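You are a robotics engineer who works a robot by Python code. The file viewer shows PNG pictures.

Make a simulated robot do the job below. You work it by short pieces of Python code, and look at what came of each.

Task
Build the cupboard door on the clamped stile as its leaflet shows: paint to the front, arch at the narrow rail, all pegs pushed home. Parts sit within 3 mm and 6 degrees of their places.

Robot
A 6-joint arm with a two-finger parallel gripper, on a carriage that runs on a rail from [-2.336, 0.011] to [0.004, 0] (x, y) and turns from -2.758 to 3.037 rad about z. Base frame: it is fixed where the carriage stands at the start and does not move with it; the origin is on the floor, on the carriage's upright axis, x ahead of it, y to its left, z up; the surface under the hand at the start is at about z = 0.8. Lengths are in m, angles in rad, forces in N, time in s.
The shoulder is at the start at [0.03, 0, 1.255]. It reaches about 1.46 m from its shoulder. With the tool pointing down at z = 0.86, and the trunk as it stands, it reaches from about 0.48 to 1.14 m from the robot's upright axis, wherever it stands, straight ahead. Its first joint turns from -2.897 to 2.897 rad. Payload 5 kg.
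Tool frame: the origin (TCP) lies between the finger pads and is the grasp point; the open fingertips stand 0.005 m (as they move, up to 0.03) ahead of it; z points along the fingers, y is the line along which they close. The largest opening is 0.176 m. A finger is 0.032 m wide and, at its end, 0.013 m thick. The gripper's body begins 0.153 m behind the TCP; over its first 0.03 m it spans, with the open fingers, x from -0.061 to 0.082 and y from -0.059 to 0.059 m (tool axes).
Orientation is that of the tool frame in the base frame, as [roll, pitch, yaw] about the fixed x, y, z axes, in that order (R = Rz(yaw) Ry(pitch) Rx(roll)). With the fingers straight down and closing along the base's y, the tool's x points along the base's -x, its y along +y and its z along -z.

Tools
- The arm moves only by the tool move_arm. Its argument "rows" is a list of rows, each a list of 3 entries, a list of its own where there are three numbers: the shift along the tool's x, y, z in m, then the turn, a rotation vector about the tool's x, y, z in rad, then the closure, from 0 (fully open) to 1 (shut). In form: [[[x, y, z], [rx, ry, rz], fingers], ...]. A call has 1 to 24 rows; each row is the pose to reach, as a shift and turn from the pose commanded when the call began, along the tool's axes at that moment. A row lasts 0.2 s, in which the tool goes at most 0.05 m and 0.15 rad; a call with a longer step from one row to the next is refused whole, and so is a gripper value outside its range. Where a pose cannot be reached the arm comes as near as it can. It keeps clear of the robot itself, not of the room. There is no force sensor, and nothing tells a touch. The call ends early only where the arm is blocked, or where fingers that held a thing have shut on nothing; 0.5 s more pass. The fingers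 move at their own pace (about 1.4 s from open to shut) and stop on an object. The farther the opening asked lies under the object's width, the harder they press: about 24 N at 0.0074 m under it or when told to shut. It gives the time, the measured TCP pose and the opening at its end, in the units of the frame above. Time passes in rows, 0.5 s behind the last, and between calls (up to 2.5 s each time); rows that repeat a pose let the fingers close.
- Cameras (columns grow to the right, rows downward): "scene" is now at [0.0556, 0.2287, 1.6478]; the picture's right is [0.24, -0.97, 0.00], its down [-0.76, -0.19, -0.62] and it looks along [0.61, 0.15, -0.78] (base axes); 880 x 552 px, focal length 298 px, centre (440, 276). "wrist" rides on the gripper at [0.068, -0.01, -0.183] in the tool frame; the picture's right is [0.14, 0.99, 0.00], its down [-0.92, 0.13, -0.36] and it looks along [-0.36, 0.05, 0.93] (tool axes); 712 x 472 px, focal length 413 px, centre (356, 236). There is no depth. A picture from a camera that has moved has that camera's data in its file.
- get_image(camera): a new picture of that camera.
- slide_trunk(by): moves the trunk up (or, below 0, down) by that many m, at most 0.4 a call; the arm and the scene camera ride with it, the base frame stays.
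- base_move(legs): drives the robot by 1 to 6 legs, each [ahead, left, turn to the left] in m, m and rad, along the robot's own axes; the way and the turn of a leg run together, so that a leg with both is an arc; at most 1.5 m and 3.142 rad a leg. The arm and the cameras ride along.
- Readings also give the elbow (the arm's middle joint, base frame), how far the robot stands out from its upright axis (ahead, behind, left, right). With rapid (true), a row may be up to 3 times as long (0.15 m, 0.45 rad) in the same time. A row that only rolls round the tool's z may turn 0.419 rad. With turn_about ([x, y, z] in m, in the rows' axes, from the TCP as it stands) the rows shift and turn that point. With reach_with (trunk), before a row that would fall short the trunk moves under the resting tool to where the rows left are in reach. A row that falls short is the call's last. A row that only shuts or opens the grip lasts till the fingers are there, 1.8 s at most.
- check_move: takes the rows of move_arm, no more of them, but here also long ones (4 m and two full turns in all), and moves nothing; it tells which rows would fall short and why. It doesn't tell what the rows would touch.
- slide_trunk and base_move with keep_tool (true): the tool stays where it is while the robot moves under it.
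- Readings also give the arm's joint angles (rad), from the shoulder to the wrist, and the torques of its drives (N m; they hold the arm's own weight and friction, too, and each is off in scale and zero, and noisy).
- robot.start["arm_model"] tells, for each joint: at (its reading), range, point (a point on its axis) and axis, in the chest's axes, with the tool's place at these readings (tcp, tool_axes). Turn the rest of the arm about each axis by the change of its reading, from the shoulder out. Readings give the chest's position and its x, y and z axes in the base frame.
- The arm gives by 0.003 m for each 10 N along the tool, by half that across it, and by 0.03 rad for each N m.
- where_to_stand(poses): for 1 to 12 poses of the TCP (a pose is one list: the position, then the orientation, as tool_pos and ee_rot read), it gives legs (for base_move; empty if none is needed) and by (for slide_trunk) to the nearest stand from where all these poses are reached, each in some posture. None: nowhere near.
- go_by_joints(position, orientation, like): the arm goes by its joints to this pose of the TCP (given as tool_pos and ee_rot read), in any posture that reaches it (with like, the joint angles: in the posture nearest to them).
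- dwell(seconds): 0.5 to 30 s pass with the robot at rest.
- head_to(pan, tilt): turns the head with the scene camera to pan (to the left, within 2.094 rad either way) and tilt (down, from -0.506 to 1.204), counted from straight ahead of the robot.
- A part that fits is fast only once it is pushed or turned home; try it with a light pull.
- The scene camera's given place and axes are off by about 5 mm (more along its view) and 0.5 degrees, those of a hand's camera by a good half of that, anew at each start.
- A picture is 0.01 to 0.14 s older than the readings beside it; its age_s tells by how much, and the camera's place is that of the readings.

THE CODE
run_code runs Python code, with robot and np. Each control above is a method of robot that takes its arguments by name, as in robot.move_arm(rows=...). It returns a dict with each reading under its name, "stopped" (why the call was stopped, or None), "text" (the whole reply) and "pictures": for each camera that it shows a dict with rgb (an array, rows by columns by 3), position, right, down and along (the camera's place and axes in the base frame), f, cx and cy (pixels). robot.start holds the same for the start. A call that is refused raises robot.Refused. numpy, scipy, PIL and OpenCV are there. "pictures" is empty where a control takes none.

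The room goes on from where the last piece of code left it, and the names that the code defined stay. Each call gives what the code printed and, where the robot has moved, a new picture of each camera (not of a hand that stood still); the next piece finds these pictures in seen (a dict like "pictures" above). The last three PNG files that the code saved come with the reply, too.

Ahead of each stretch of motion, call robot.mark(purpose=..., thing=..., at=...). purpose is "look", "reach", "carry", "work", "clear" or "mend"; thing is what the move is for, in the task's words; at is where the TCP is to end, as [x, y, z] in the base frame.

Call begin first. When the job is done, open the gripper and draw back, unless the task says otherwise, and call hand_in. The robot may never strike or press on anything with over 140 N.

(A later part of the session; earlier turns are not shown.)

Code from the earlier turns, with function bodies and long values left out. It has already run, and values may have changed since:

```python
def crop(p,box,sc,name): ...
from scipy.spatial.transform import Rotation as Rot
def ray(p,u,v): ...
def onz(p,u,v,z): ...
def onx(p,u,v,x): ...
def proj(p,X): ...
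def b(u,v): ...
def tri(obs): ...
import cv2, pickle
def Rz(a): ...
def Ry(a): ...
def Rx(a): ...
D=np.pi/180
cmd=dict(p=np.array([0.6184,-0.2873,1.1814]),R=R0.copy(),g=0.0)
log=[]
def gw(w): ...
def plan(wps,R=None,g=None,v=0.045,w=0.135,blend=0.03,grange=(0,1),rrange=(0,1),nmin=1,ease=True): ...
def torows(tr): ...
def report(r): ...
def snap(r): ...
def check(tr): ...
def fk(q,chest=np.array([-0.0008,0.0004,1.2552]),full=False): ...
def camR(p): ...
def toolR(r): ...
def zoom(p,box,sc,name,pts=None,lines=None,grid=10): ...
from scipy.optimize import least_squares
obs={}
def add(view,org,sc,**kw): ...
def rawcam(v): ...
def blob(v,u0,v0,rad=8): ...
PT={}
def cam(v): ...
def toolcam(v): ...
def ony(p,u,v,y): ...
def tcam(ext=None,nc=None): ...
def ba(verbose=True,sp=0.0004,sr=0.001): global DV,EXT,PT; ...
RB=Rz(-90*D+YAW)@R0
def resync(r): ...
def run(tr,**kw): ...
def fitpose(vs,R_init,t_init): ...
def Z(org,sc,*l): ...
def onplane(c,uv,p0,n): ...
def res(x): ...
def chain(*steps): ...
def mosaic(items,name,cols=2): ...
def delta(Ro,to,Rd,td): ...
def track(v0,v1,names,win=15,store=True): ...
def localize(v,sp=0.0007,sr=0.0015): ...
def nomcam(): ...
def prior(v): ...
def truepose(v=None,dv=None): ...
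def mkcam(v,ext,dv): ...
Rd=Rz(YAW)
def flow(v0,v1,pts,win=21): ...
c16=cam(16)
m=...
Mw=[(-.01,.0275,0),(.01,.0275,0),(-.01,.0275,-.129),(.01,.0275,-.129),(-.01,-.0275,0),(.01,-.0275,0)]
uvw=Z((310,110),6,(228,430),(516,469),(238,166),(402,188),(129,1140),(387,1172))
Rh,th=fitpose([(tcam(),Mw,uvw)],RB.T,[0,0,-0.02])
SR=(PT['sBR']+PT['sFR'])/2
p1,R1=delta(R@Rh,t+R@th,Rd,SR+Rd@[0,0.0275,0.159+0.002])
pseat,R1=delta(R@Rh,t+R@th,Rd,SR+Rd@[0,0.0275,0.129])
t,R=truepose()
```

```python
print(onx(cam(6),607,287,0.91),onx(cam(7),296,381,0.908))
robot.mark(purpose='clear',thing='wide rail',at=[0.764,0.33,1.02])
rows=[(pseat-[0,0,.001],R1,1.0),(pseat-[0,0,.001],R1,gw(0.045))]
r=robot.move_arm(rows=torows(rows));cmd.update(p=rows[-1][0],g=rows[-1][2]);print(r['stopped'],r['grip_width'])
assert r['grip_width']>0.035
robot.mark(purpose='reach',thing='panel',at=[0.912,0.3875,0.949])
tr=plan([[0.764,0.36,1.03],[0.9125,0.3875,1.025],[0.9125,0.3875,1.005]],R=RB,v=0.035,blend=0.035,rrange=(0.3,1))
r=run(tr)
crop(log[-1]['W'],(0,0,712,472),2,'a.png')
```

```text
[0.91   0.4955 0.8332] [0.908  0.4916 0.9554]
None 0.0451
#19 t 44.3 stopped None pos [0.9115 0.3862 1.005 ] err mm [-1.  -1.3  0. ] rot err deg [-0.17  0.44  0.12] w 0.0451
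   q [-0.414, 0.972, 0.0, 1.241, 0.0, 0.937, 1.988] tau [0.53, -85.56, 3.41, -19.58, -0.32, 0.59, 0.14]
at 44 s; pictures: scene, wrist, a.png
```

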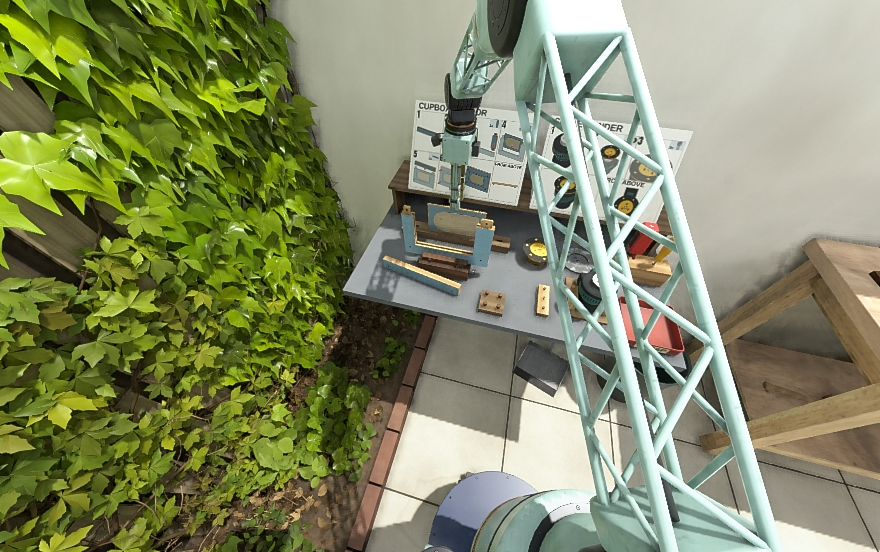

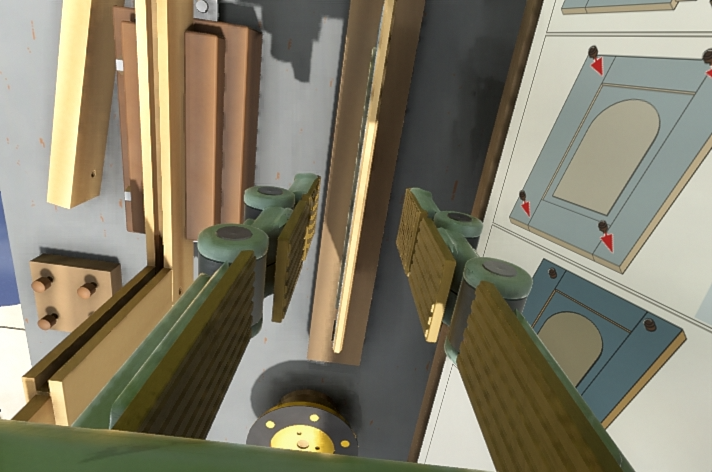

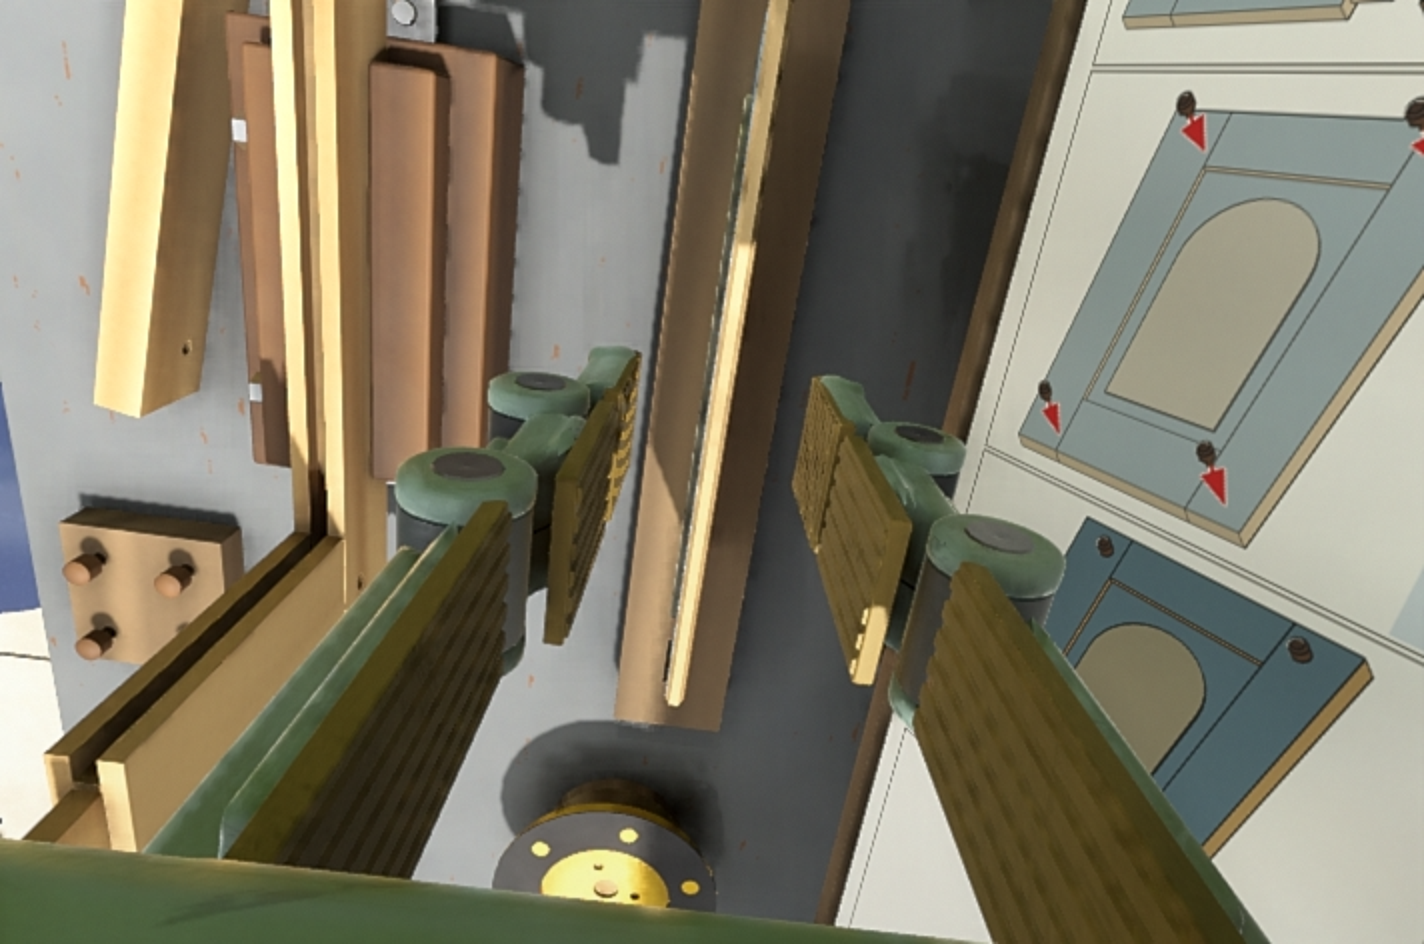

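```python
c19=cam(19)
m=mosaic([(cam(7),(270,350,320,400),10),(cam(12),(280,305,330,355),10),(c19,(300,320,362,382),8),(c19,(15,360,77,422),8),(c19,(40,165,102,227),8),(cam(13),(350,55,400,105),10)],'a.png',cols=3)
for k,(u,v) in {0:(690,887),1:(629,835),2:(541,849)}.items(): obs['dot%d'%k][19]=blob(19,u/2,v/2,7)
```

```text
at 44 s; pictures: a.png
```

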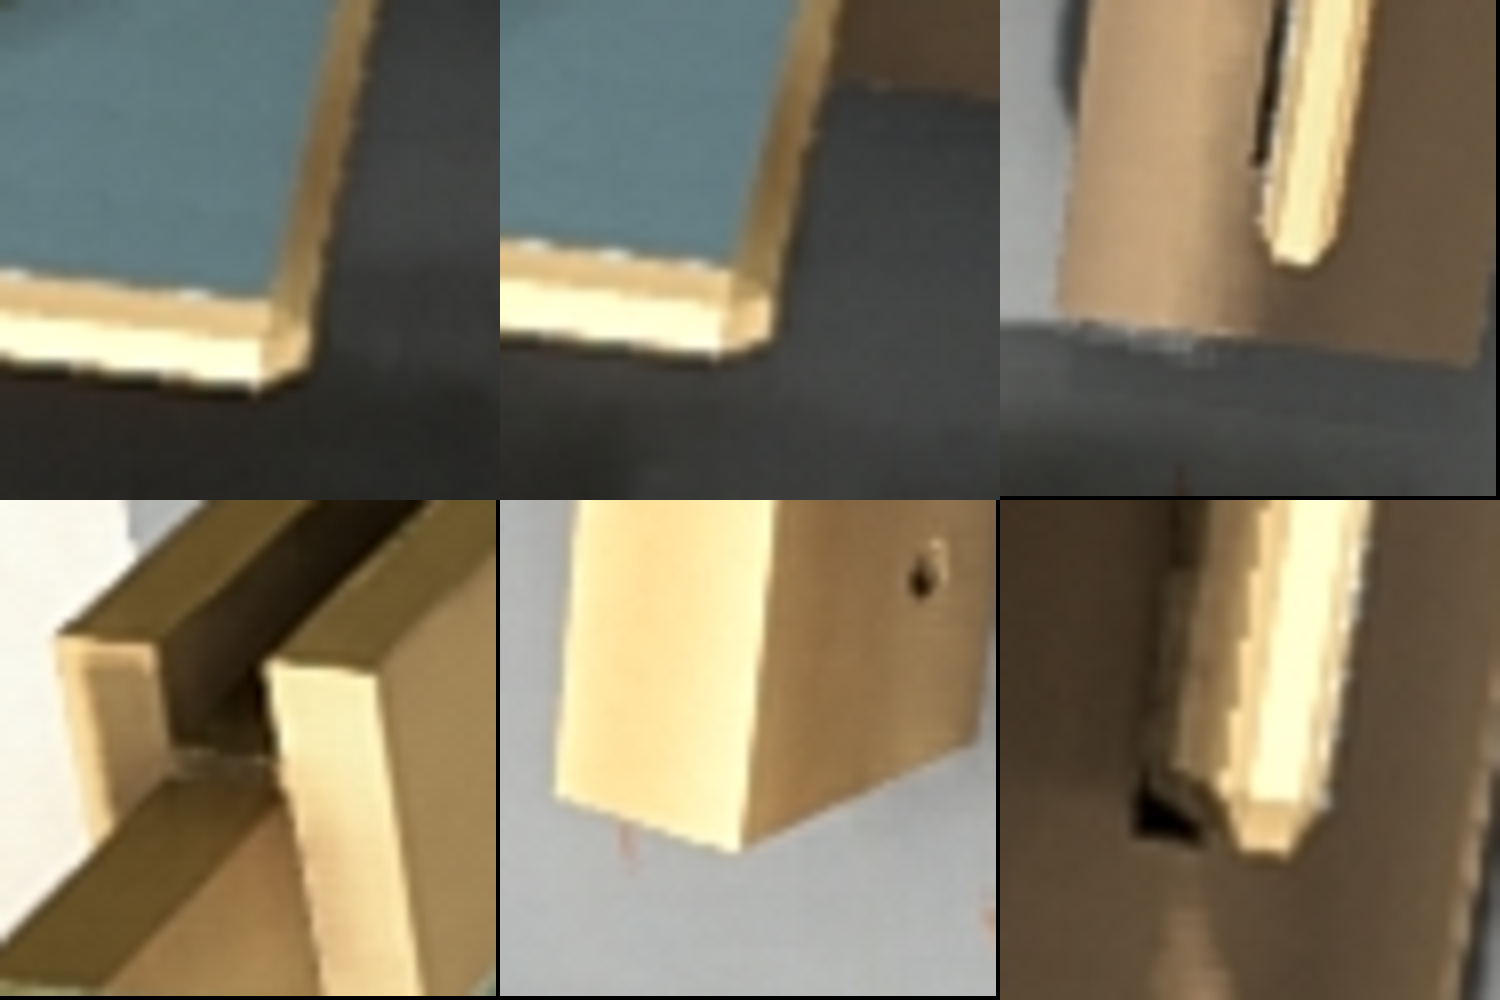

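```python
add(7,*m[0],panL=(268,300));add(12,*m[1],panL=(732,272));add(13,*m[5],panL=(1331,804))
add(19,*m[2],panR=(1258,228),rkFR=(1056,317),rkBR=(1478,367))
add(19,*m[3],WFL=(56,634),WBL=(377,673))
add(19,*m[4],lFR=(555,795),lBR=(741,855),lbBR=(976,742))
ba(['sB','sF','N','pan','l','rk'],sp=0.0006,sr=0.001)
print([onz(cam(19),*obs[k][19],1.0225) for k in('WFL','WBL')],truepose()[0]-cmd['p'])
print([onz(cam(19),*uv,PT['panR'][2]) for uv in Z(*m[2],(1258,228),(1336,236))])
```

```text
ext [-0.0018  0.001  -0.0007 -0.001  -0.0037 -0.0038  0.0002  0.001   0.0001] sd [0.0003 0.0004 0.0007 0.0007 0.0006 0.0008 0.0005 0.001  0.0002] cost 106.74239315744374
12 [-0.0006  0.0003 -0.0001  0.0007  0.0003 -0.0011]
13 [ 0.0002 -0.0001 -0.0003  0.0009  0.     -0.0011]
16 [ 0.0007 -0.      0.      0.0004 -0.0007 -0.0002]
19 [-0.0001  0.0003  0.0002 -0.0004  0.0011 -0.    ]
rkFR [0.8847 0.1711 0.8329] [0.3 0.3 0.8] [0.3, 0.2, 0.2, 0.1, 0.1]
rkBR [0.9403 0.171  0.8326] [0.3 0.3 0.8] [0.2, 0.5, 0.1, 0.1, 0.1, 0.3]
rkbFR [0.8843 0.1705 0.805 ] [0.6 0.7 3. ] [0.0, 0.0]
sBR [0.7728 0.2366 0.8938] [0.3 0.3 0.7] [0.1, 0.2, 0.4, 0.2, 0.2, 0.0, 0.1, 0.3]
sFR [0.7527 0.2369 0.8938] [0.3 0.3 0.7] [0.7, 0.5, 0.2, 0.1, 0.3, 0.1, 0.1, 0.2]
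lBR [0.6622 0.3094 0.8435] [0.3 0.3 0.7] [0.2, 0.2, 0.9, 0.2, 0.3, 0.1, 0.1]
lFR [0.6425 0.3135 0.8435] [0.3 0.3 0.7] [0.1, 0.1, 0.2, 0.2, 0.2, 0.3, 0.1]
lbBR [0.6623 0.3099 0.7998] [0.4 0.3 0.8] [0.2, 0.1, 0.1, 0.1]
panR [0.907  0.28   0.9541] [0.3 0.3 0.8] [0.4, 0.2, 0.3, 0.4]
sFL [0.7545 0.5367 0.8949] [0.4 0.4 1. ] [0.1, 0.3]
lBL [0.7223 0.6036 0.8432] [0.4 0.5 1.1] [0.2, 0.2, 0.3, 0.1]
lFL [0.7033 0.6072 0.8444] [0.4 0.5 1.1] [0.1, 0.1, 0.2, 0.1]
NFR [0.7532 0.497  1.0223] [0.4 0.3 1. ] [0.1, 0.1]
NBR [0.7731 0.4969 1.0221] [0.4 0.3 1. ] [0.0, 0.0]
NBL [0.7738 0.5368 1.0227] [0.4 0.4 0.9] [0.3, 0.3]
panL [0.9077 0.4921 0.9546] [0.4 0.3 0.9] [0.1, 0.2, 0.1]
[array([0.7521, 0.2908, 1.0225]), array([0.772 , 0.2907, 1.0225])] [-0.002  -0.0001  0.0003]
[array([0.9067, 0.2798, 0.9541]), array([0.9134, 0.28  , 0.9541])]
at 44 s; pictures: none, as the robot has not moved
```

```python
RBc=Rx(0.12*D)@Ry(-0.3*D)@RB
tgt=np.array([0.914,0.386,0.950])
robot.mark(purpose='reach',thing='panel',at=tgt.tolist())
r=run(plan([tgt],R=RBc,g=gw(0.026),v=0.02)+[(tgt,RBc,1.0)])
robot.mark(purpose='carry',thing='panel',at=[0.763,0.394,1.022])
r=run(plan([tgt+[0,0,0.04]],v=0.009))
m=mosaic([(log[-2]['W'],(290,0,450,440),3),(log[-1]['W'],(290,0,450,440),3)],'a.png')
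```

```text
#20 t 46.3 stopped None pos [0.9124 0.3863 0.9495] err mm [-1.6  0.3 -0.5] rot err deg [-0.12 -0.19  0.06] w 0.0086
   q [-0.414, 1.019, 0.0, 1.267, -0.003, 0.848, 1.99] tau [1.02, -86.59, 2.89, -18.08, -0.32, 0.43, 0.05]
#21 t 48.0 stopped None pos [0.9124 0.3854 0.9907] err mm [-1.6 -0.6  0.7] rot err deg [-0.12 -0.19  0.06] w 0.0086
   q [-0.414, 0.979, 0.0, 1.262, -0.003, 0.895, 1.99] tau [1.37, -88.04, 2.45, -20.15, -0.19, 0.31, 0.24]
at 48 s; pictures: scene, wrist, a.png
```

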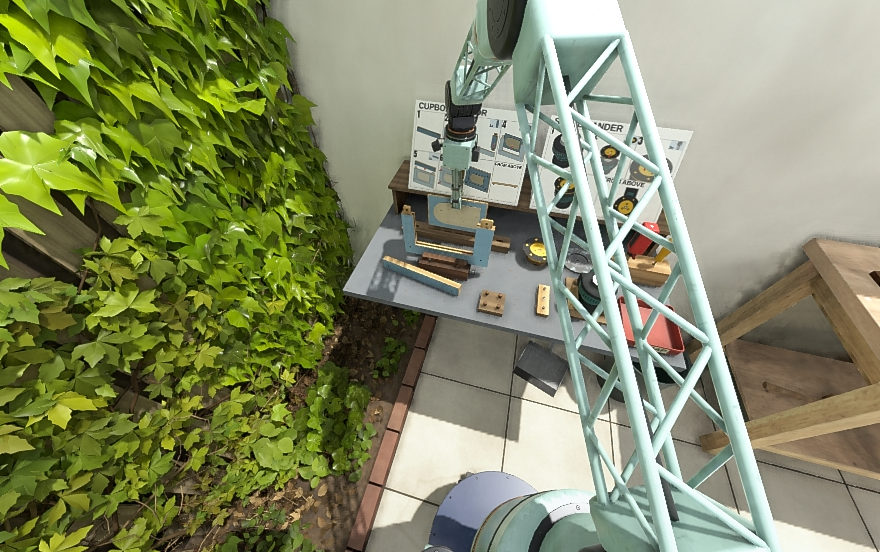

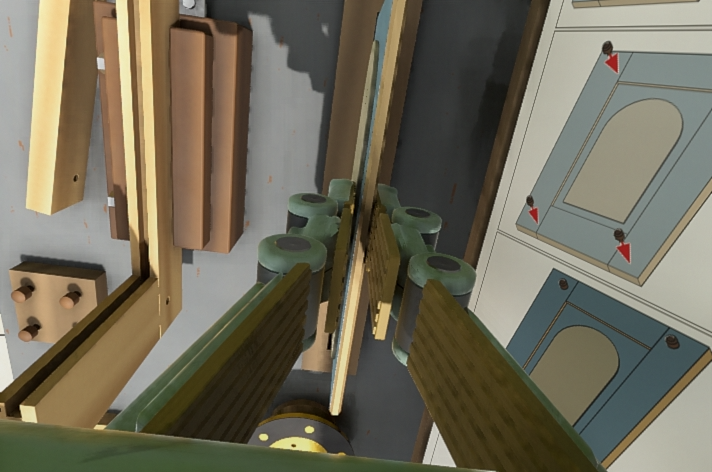

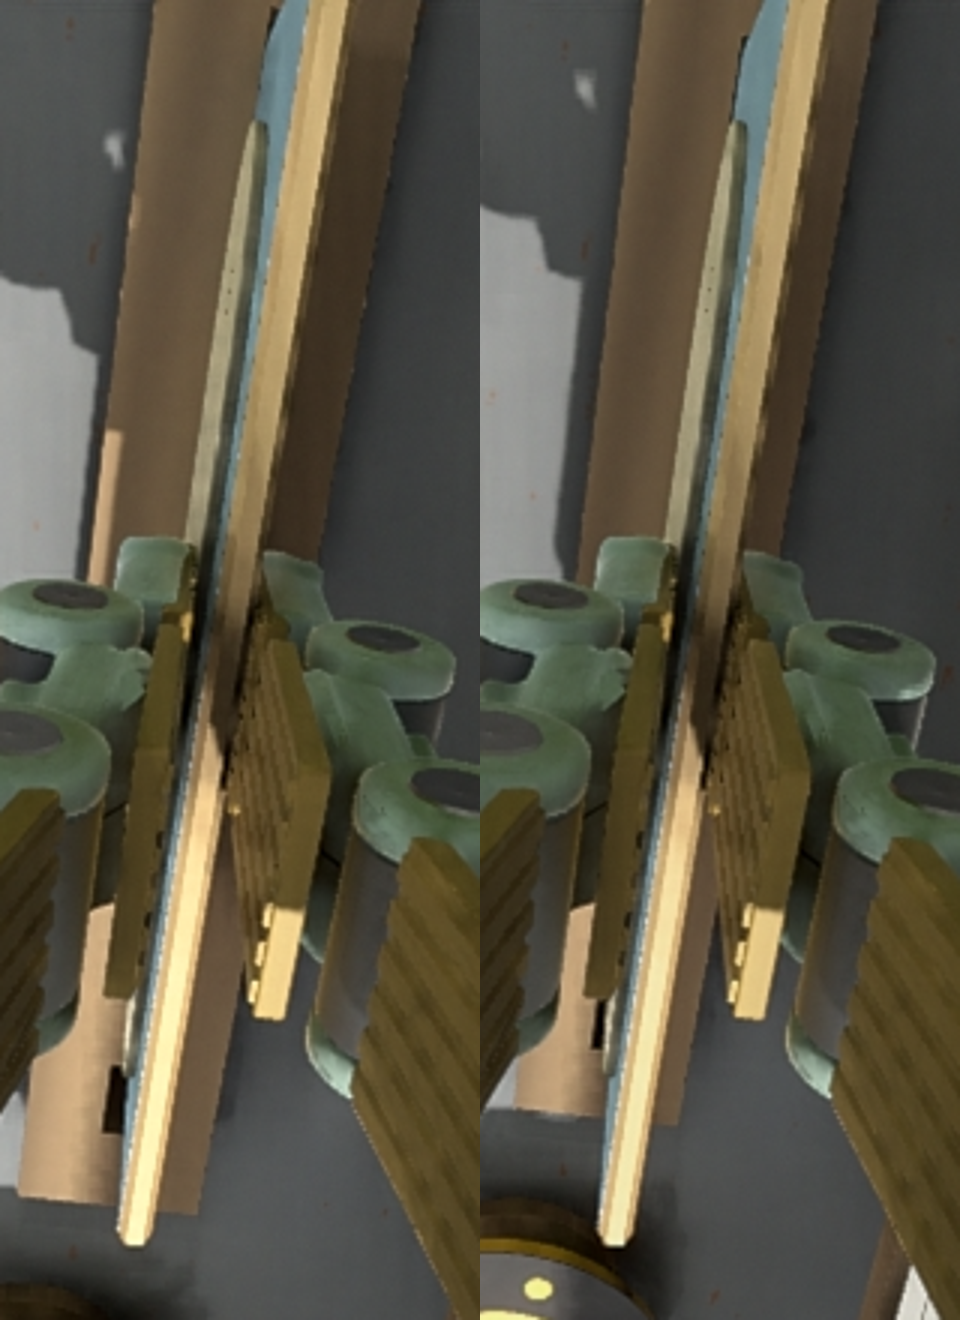

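```python
tr=plan([[0.85,0.39,1.21],[0.763,0.394,1.215],[0.763,0.394,1.196]],v=0.025,blend=0.05)
check(tr)
r=run(tr)
crop(log[-1]['W'],(0,0,712,472),2,'a.png')
zoom(log[-1]['S'],(390,130,520,280),8,'b.png')
```

```text
14 rows; every row is in reach
#22 t 51.2 stopped None pos [0.7622 0.3929 1.1966] err mm [-0.8 -1.1  0.6] rot err deg [-0.12  0.33 -0.11] w 0.0086
   q [-0.494, 0.623, 0.0, 1.541, -0.002, 0.976, 2.068] tau [1.5, -71.4, 2.76, -19.74, -0.17, 0.39, 0.07]
at 51 s; pictures: scene, wrist, a.png, b.png
```

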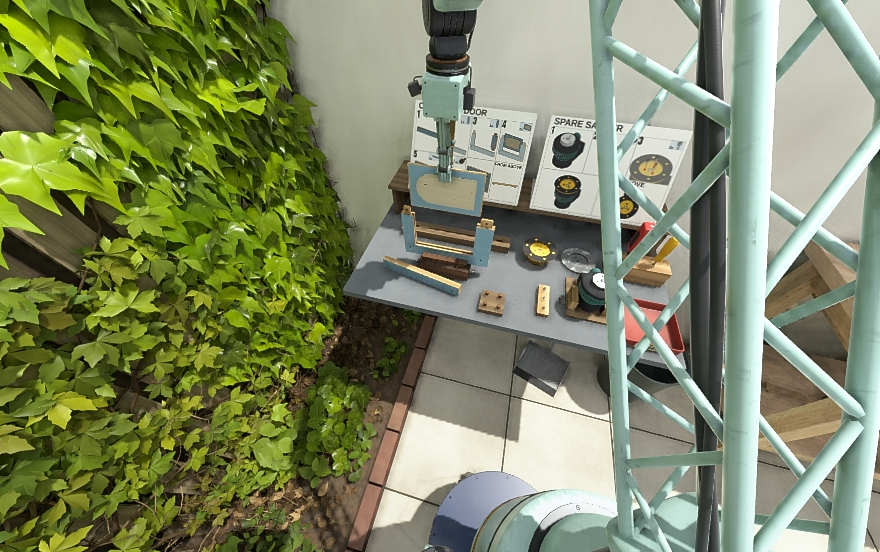

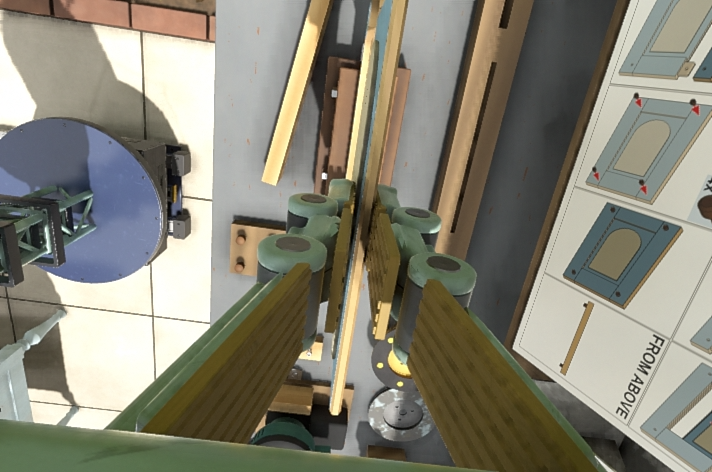

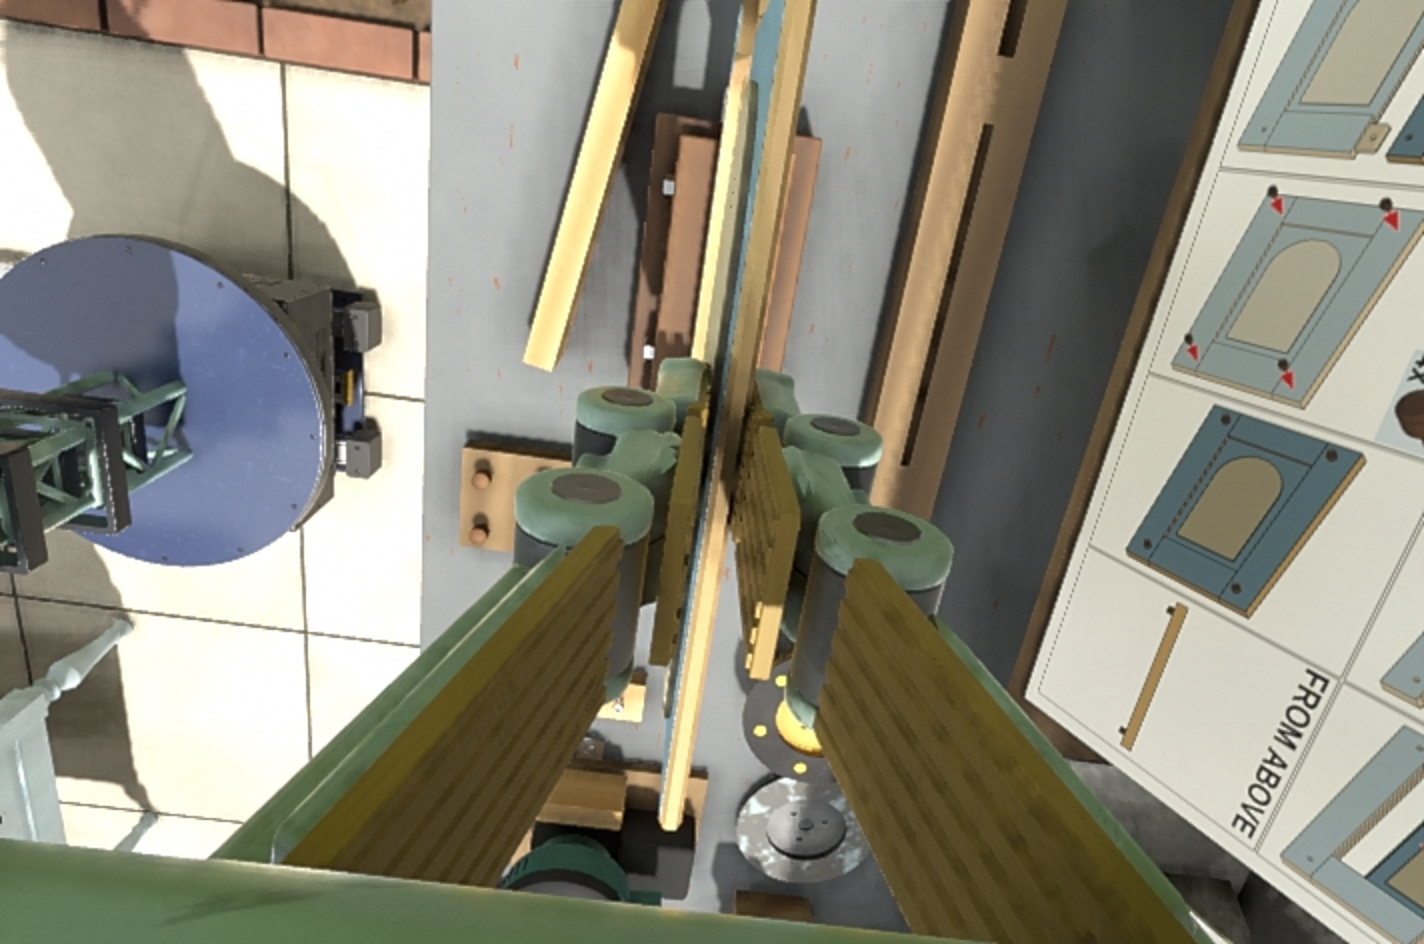

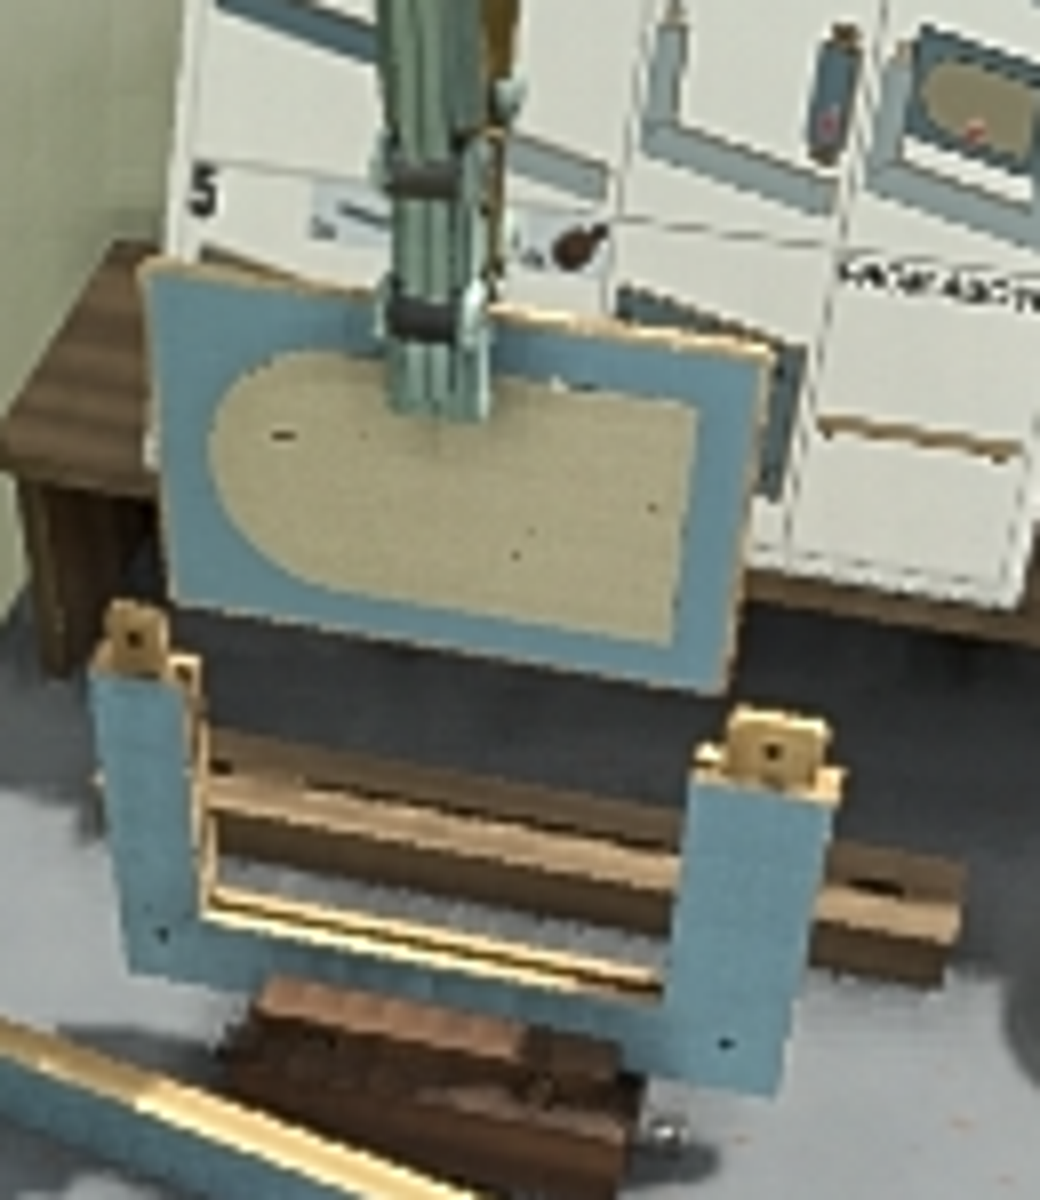

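```python
c22=cam(22)
m=mosaic([(c22,(360,0,415,55),9),(cam(21),(360,0,415,55),9),(cam(21),(310,370,365,425),9),(c22,(245,145,300,200),9),(c22,(215,220,270,275),9),(c22,(475,15,530,70),9)],'a.png',cols=3)
m20=mosaic([(cam(20),(0,180,55,235),9),(cam(20),(285,365,365,420),6),(cam(21),(15,175,70,230),9),(cam(21),(315,325,370,380),9)],'b.png',cols=2)
for k in range(6): print(k,proj(c22,PT['dot%d'%k]))
```

```text
0 [[443.0288 355.0481]]
1 [[423.3099 335.1115]]
2 [[391.6986 340.5278]]
3 [[381.0409 365.4395]]
4 [[400.9566 384.1085]]
5 [[431.2143 379.1754]]
at 51 s; pictures: a.png, b.png
```

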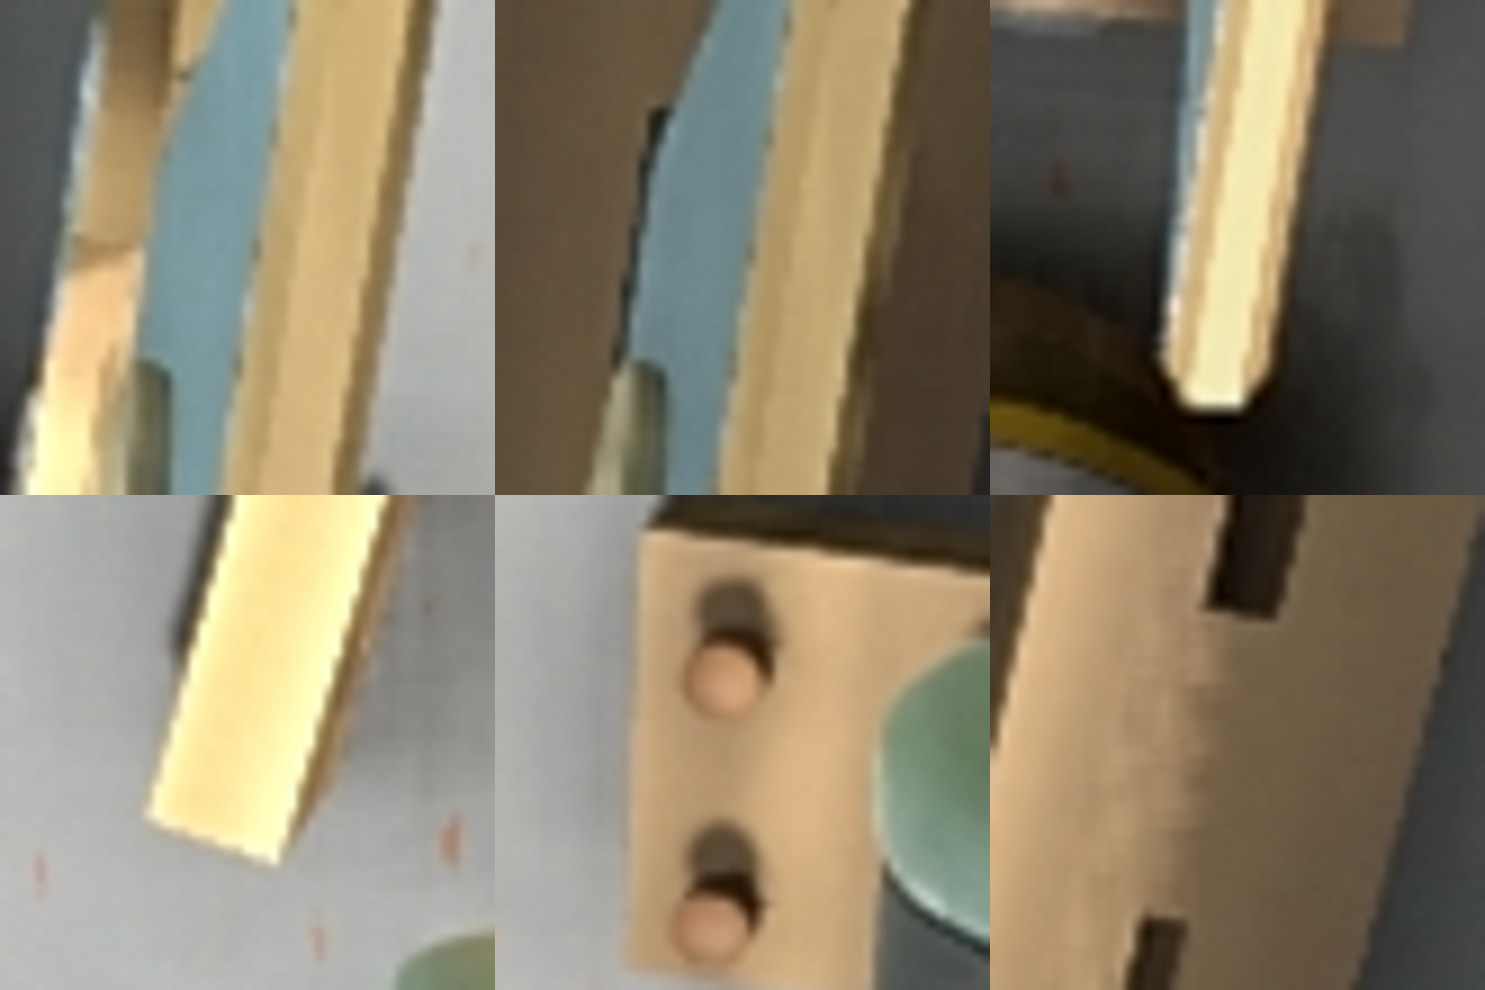

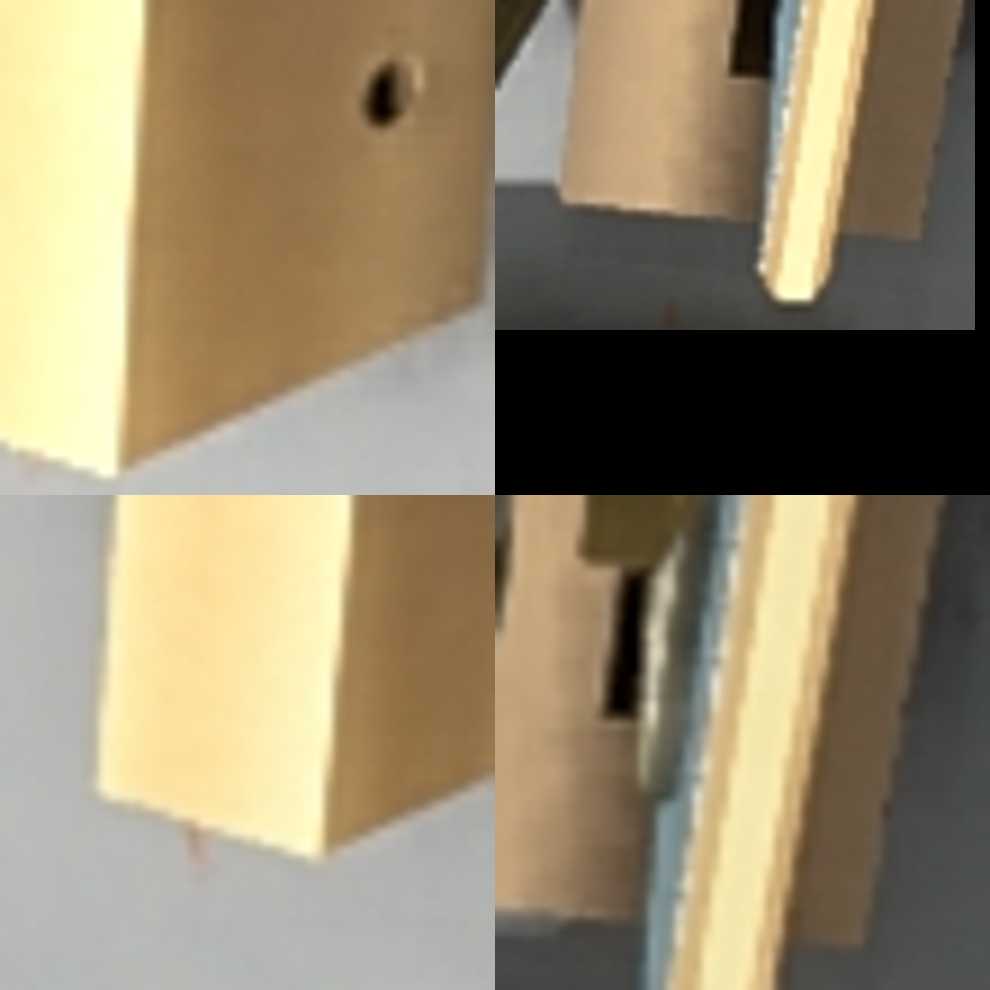

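```python
add(22,*m[3],lFR=(145,818),lBR=(277,866));add(22,*m[4],bkFL=(640,527),bkFR=(625,966),pFL=(724,678),pFR=(713,928))
for k in (3,4): obs['dot%d'%k][22]=blob(22,*proj(c22,PT['dot%d'%k])[0],5)
add(20,*m20[0],lBR=(115,480),lbBR=(484,303));add(20,*m20[1],rkFR=(561,200),rkBR=(919,240))
add(21,*m20[2],lFR=(97,794),lBR=(322,861));add(21,*m20[3],rkBR=(864,948))
ba(['sB','sF','N','pan'],sp=0.0006,sr=0.001)
def linres(c,A,B,uvs):
    a,b_=proj(c,np.array([A,B]));d=(b_-a)/np.linalg.norm(b_-a);return (np.atleast_2d(uvs)-a)@np.array([-d[1],d[0]])
t20,R20=truepose(20);tc=tcam()
Rh0=R20.T@Rd;th0=R20.T@(np.array([0.9135,(PT['panR'][1]+PT['panL'][1])/2,(PT['panR'][2]+PT['panL'][2])/2+.003])-t20)
def res(x):
    R=Rh0@Rot.from_rotvec(x[:3]).as_matrix();t=th0+Rh0@x[3:6];h=.003+x[6];H=.138+x[7]
    F=lambda *p:t+R@np.array(p)
    o=[linres(tc,F(-h,.1,-.003),F(-h,-.1,-.003),np.r_[Z(*m[0],(297,0),(222,495)),Z(*m[2],(1207,0))]),
       linres(tc,F(h,.1,-.003),F(h,-.1,-.003),np.r_[Z(*m[0],(440,0),(361,470)),Z(*m[2],(1327,20))]),
       linres(tc,F(-h,.1,-H),F(-h,-.1,-H),Z(*m[1],(655,178),(627,350))),
       linres(tc,F(-h,.106,-H),F(-h,.106,0),Z(*m[1],(716,0),(672,110))),
       linres(tc,F(-h,-.106,-H),F(-h,-.106,0),np.r_[Z(*m[2],(1188,0)),Z(*m20[3],(657,820))]),
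       (proj(tc,np.array([F(-h,-.106,-.003),F(h,-.106,-.003),F(0,-.106,0)]))-Z(*m[2],(1163,360),(1277,365),(1213,410))).ravel()/2]
    return np.r_[np.concatenate(o)/.3,x[0]/.002,x[4]/.0005,x[5]/.0007,x[6]/.0003,x[7]/.002]
sol=least_squares(res,np.zeros(8),x_scale=.001);x=sol.x;print(x,sol.fun.round(1))
Rh=Rh0@Rot.from_rotvec(x[:3]).as_matrix();th=th0+Rh0@x[3:6]
def pan(v=None):
    t,R=truepose(v);print('bottom L',t+R@(th+Rh@[0,.109,-.141]),'R',t+R@(th+Rh@[0,-.109,-.141]),Rot.from_matrix(R@Rh).as_rotvec()/D)
pan(20);pan(22)
GL=(PT['NFR']+PT['NBR'])/2;GR=np.mean([onz(cam(19),*obs[k][19],1.0225) for k in('WFL','WBL')],0);print(GL,GR)
print('slot',onz(cam(22),*Z(*m[5],(1165,918))[0],0.833))
```

```text
ext [-0.0018  0.001  -0.0007 -0.001  -0.0037 -0.004   0.0002  0.001   0.0001] sd [0.0002 0.0004 0.0007 0.0007 0.0006 0.0008 0.0005 0.001  0.0002] cost 116.92388519843374
19 [-0.0002  0.0002  0.0002 -0.0004  0.001  -0.0003]
20 [-0.0003 -0.0001  0.0001 -0.      0.0007  0.0005]
21 [ 0.0006  0.0002 -0.0007  0.0002 -0.0007 -0.0002]
22 [ 0.0005 -0.0001  0.0001 -0.0001 -0.0002  0.0011]
sBR [0.7727 0.2366 0.8939] [0.2 0.2 0.7] [0.1, 0.2, 0.4, 0.2, 0.2, 0.0, 0.1, 0.3]
sFR [0.7526 0.2369 0.8939] [0.2 0.2 0.7] [0.7, 0.5, 0.2, 0.1, 0.3, 0.1, 0.1, 0.2]
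panR [0.9069 0.28   0.9542] [0.3 0.2 0.8] [0.4, 0.2, 0.3, 0.4]
sFL [0.7544 0.5367 0.895 ] [0.4 0.4 1. ] [0.1, 0.2]
NFR [0.7531 0.497  1.0223] [0.4 0.3 1. ] [0.1, 0.1]
NBR [0.773  0.4969 1.0221] [0.4 0.3 1. ] [0.0, 0.0]
NBL [0.7737 0.5368 1.0228] [0.4 0.3 0.9] [0.3, 0.3]
panL [0.9076 0.4921 0.9547] [0.4 0.3 0.9] [0.1, 0.2, 0.1]
[-0.0001  0.0008 -0.0008  0.0001  0.0003  0.0002  0.0001 -0.0003] [-1.2 -1.8  4.1  1.2  1.2 -2.1 -0.8  0.3 -0.5 -0.2  0.5 -0.6 -0.1 -0.1 -2.7  1.  -0.5 -1.5 -0.   0.5  0.3  0.4 -0.2]
bottom L [0.9141 0.4953 0.8166] R [0.9129 0.2773 0.8166] [-0.0039  0.0455 -0.3168]
bottom L [0.7628 0.5024 1.0638] R [0.7617 0.2844 1.064 ] [-0.0383  0.464  -0.2905]
[0.763  0.497  1.0222] [0.7619 0.2907 1.0225]
slot [0.9144 0.4985 0.833 ]
at 51 s; pictures: none, as the robot has not moved
```

```python
t,R=truepose()
p1,R1=delta(R@Rh,t+R@th,Rd@Ry(0.15*D),np.array([0.7631,0.394,1.027+0.141]))
r=run(plan([p1+[0,0,.03],p1],R=R1,v=0.008,rrange=(0,.25),blend=.002))
def track(v0,v1,names,win=15):
    # warp-aware patch matching of landmarks from view v0 into view v1
    a=rawcam(v0)['rgb'].astype(np.float32);b_=rawcam(v1)['rgb'].astype(np.float32);c0=cam(v0);c1=cam(v1);h=win//2;S=5
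    for n in names:
        if v0 not in obs[n]: continue
        u0=np.array(obs[n][v0]);X=onz(c0,*u0,PT[n][2]);pr=proj(c1,X)[0]
        if not(h+S<pr[0]<712-h-S and h+S<pr[1]<472-h-S): continue
        J=np.array([proj(c0,onz(c1,*(pr+e),X[2]))[0]-u0 for e in np.eye(2)]).T
        g=np.mgrid[-h:h+.1:.25,-h:h+.1:.25][::-1];mp=np.einsum('ij,jkl->ikl',J,g)+(u0-.5)[:,None,None]
        T=cv2.remap(a,mp[0].astype(np.float32),mp[1].astype(np.float32),cv2.INTER_CUBIC)
        g=np.mgrid[-h-S:h+S+.1:.25,-h-S:h+S+.1:.25][::-1]+(pr-.5)[:,None,None]
        I=cv2.remap(b_,g[0].astype(np.float32),g[1].astype(np.float32),cv2.INTER_CUBIC)
        _,sc,_,loc=cv2.minMaxLoc(cv2.matchTemplate(I,T,cv2.TM_CCOEFF_NORMED));d=np.array(loc)*.25-S
        if sc>0.9 and np.abs(d).max()<S-.3: obs[n][v1]=tuple(pr+d)
        print(n,d,round(sc,2),end='; ')
    print()
track(22,23,['lFR','lBR','bkFL','pFL','pFR','dot3','dot4']);localize(23);pan()
zoom(log[-1]['S'],(390,130,520,280),8,'b.png');zoom(log[-1]['W'],(340,0,440,80),9,'a.png')
```

```text
#23 t 52.8 stopped None pos [0.7617 0.395  1.1595] err mm [-1.   0.5  0.4] rot err deg [ 0.07  0.01 -0.02] w 0.0086
   q [-0.496, 0.649, 0.0, 1.581, -0.003, 0.899, 2.072] tau [1.23, -73.56, 3.39, -19.13, -0.16, 0.32, -0.01]
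lFR [-0.5  -0.25] 0.99; lBR [-0.5  -0.25] 0.99; bkFL [-0.5  0. ] 0.99; pFL [-0.5  0. ] 0.99; pFR [-0.5  0. ] 0.99; dot3 [-0.25  0.  ] 0.99; dot4 [-0.25  0.  ] 0.98; 
dv [ 0.0004 -0.0001 -0.0002  0.0001 -0.0002  0.0003] res px [-0.1  0.   0.  -0.1 -0.1 -0.   0.   0.2  0.1 -0.2  0.1  0.1 -0.  -0. ]
bottom L [0.7645 0.5044 1.0269] R [0.7635 0.2864 1.0261] [ 0.2086 -0.1501 -0.2668]
at 53 s; pictures: scene, wrist, b.png, a.png
```

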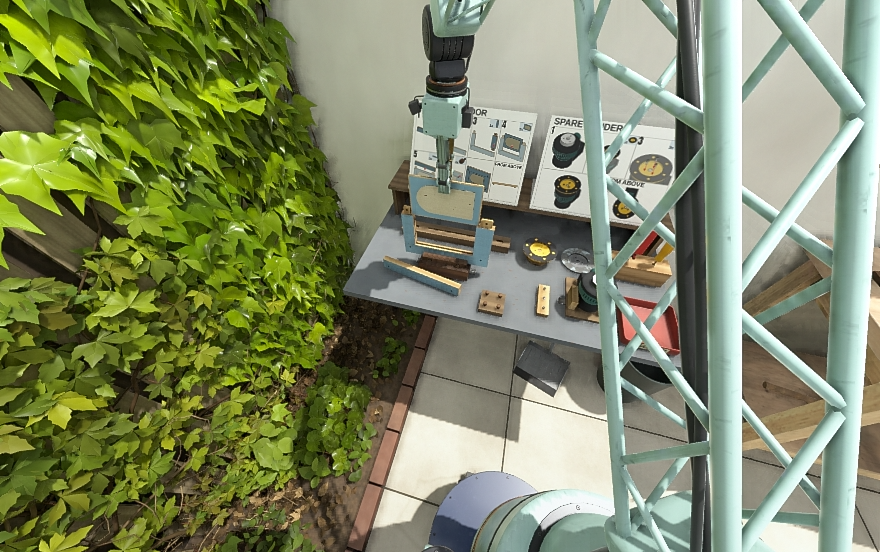

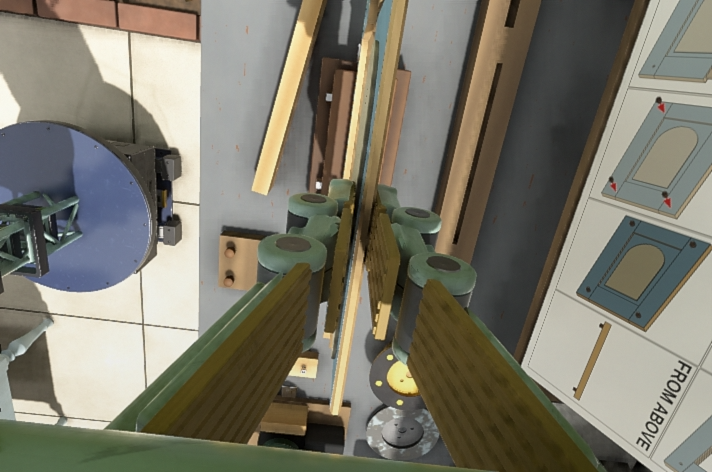

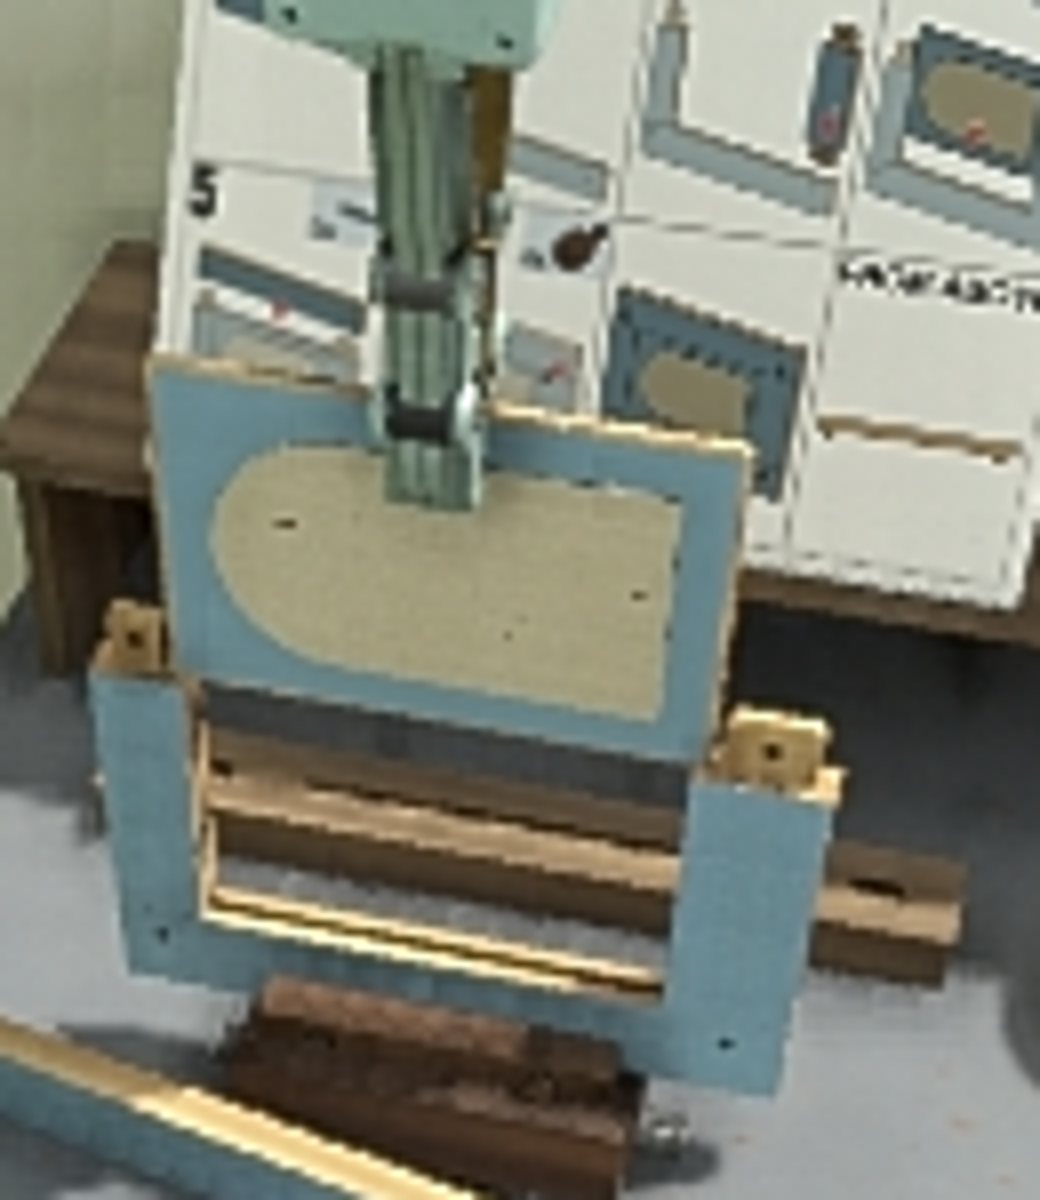

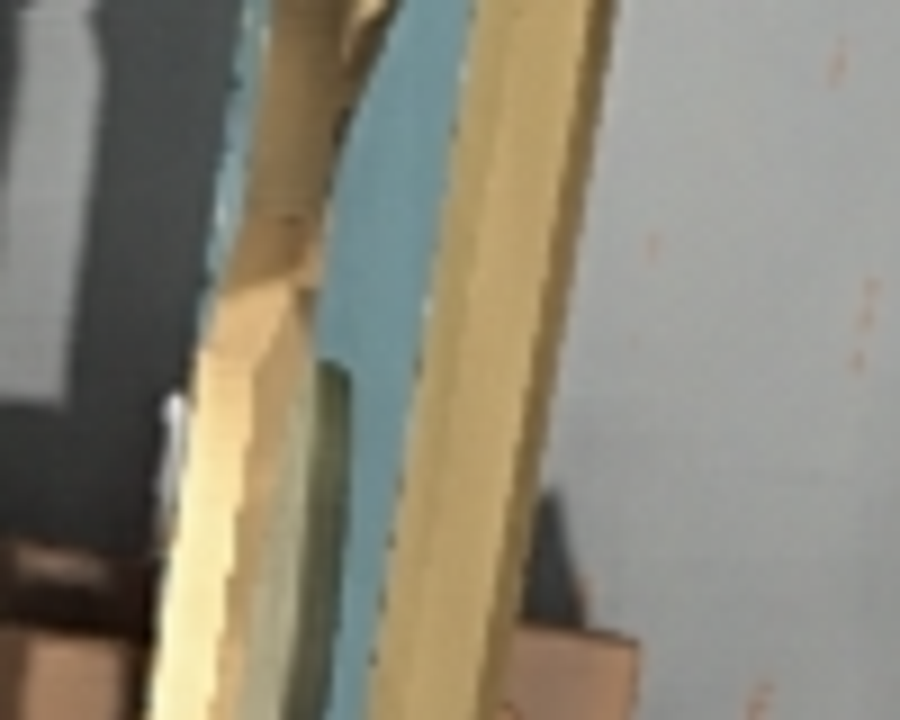

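```python
p1=cmd['p']+[-0.0013,-0.0010,0]
robot.mark(purpose='work',thing='panel',at=[0.7625,0.3938,1.02])
r=run([(p1-[0,0,.001],R1,1.)]+[(p1-[0,0,z],R1,1.) for z in(.003,.006,.010,.014,.018)])
track(23,24,['lFR','lBR','bkFL','pFL','pFR','dot3','dot4']);localize(24);pan()
print(flow(23,24,[(335,412),(377,42)]))
zoom(log[-1]['S'],(390,130,520,280),8,'b.png');zoom(log[-1]['W'],(340,0,440,80),9,'a.png')
```

```text
#24 t 54.3 stopped None pos [0.7599 0.3945 1.1421] err mm [-1.5  1.   1. ] rot err deg [-0.05  0.01 -0.02] w 0.0086
   q [-0.496, 0.661, 0.0, 1.6, -0.005, 0.867, 2.072] tau [2.74, -71.24, 3.43, -18.23, -0.01, 0.22, 0.15]
lFR [-1.25 -0.5 ] 0.99; lBR [-1.25 -0.5 ] 0.99; bkFL [-1.25 -0.5 ] 0.99; pFL [-1.25 -0.5 ] 0.99; pFR [-1.25 -0.5 ] 0.99; dot3 [-1.   -0.25] 0.99; dot4 [-1.25 -0.25] 0.99; 
dv [ 0.0011 -0.0004 -0.0002 -0.0002 -0.0007  0.001 ] res px [-0.1  0.1 -0.1 -0.1  0.1 -0.   0.   0.3  0.1 -0.2  0.2  0.1  0.   0. ]
bottom L [0.7631 0.5033 1.0087] R [0.7621 0.2853 1.0082] [ 0.1391 -0.1981 -0.2518]
[[-0.5465  7.4147]
 [ 0.8793  0.0113]]
at 54 s; pictures: scene, wrist, b.png, a.png
```

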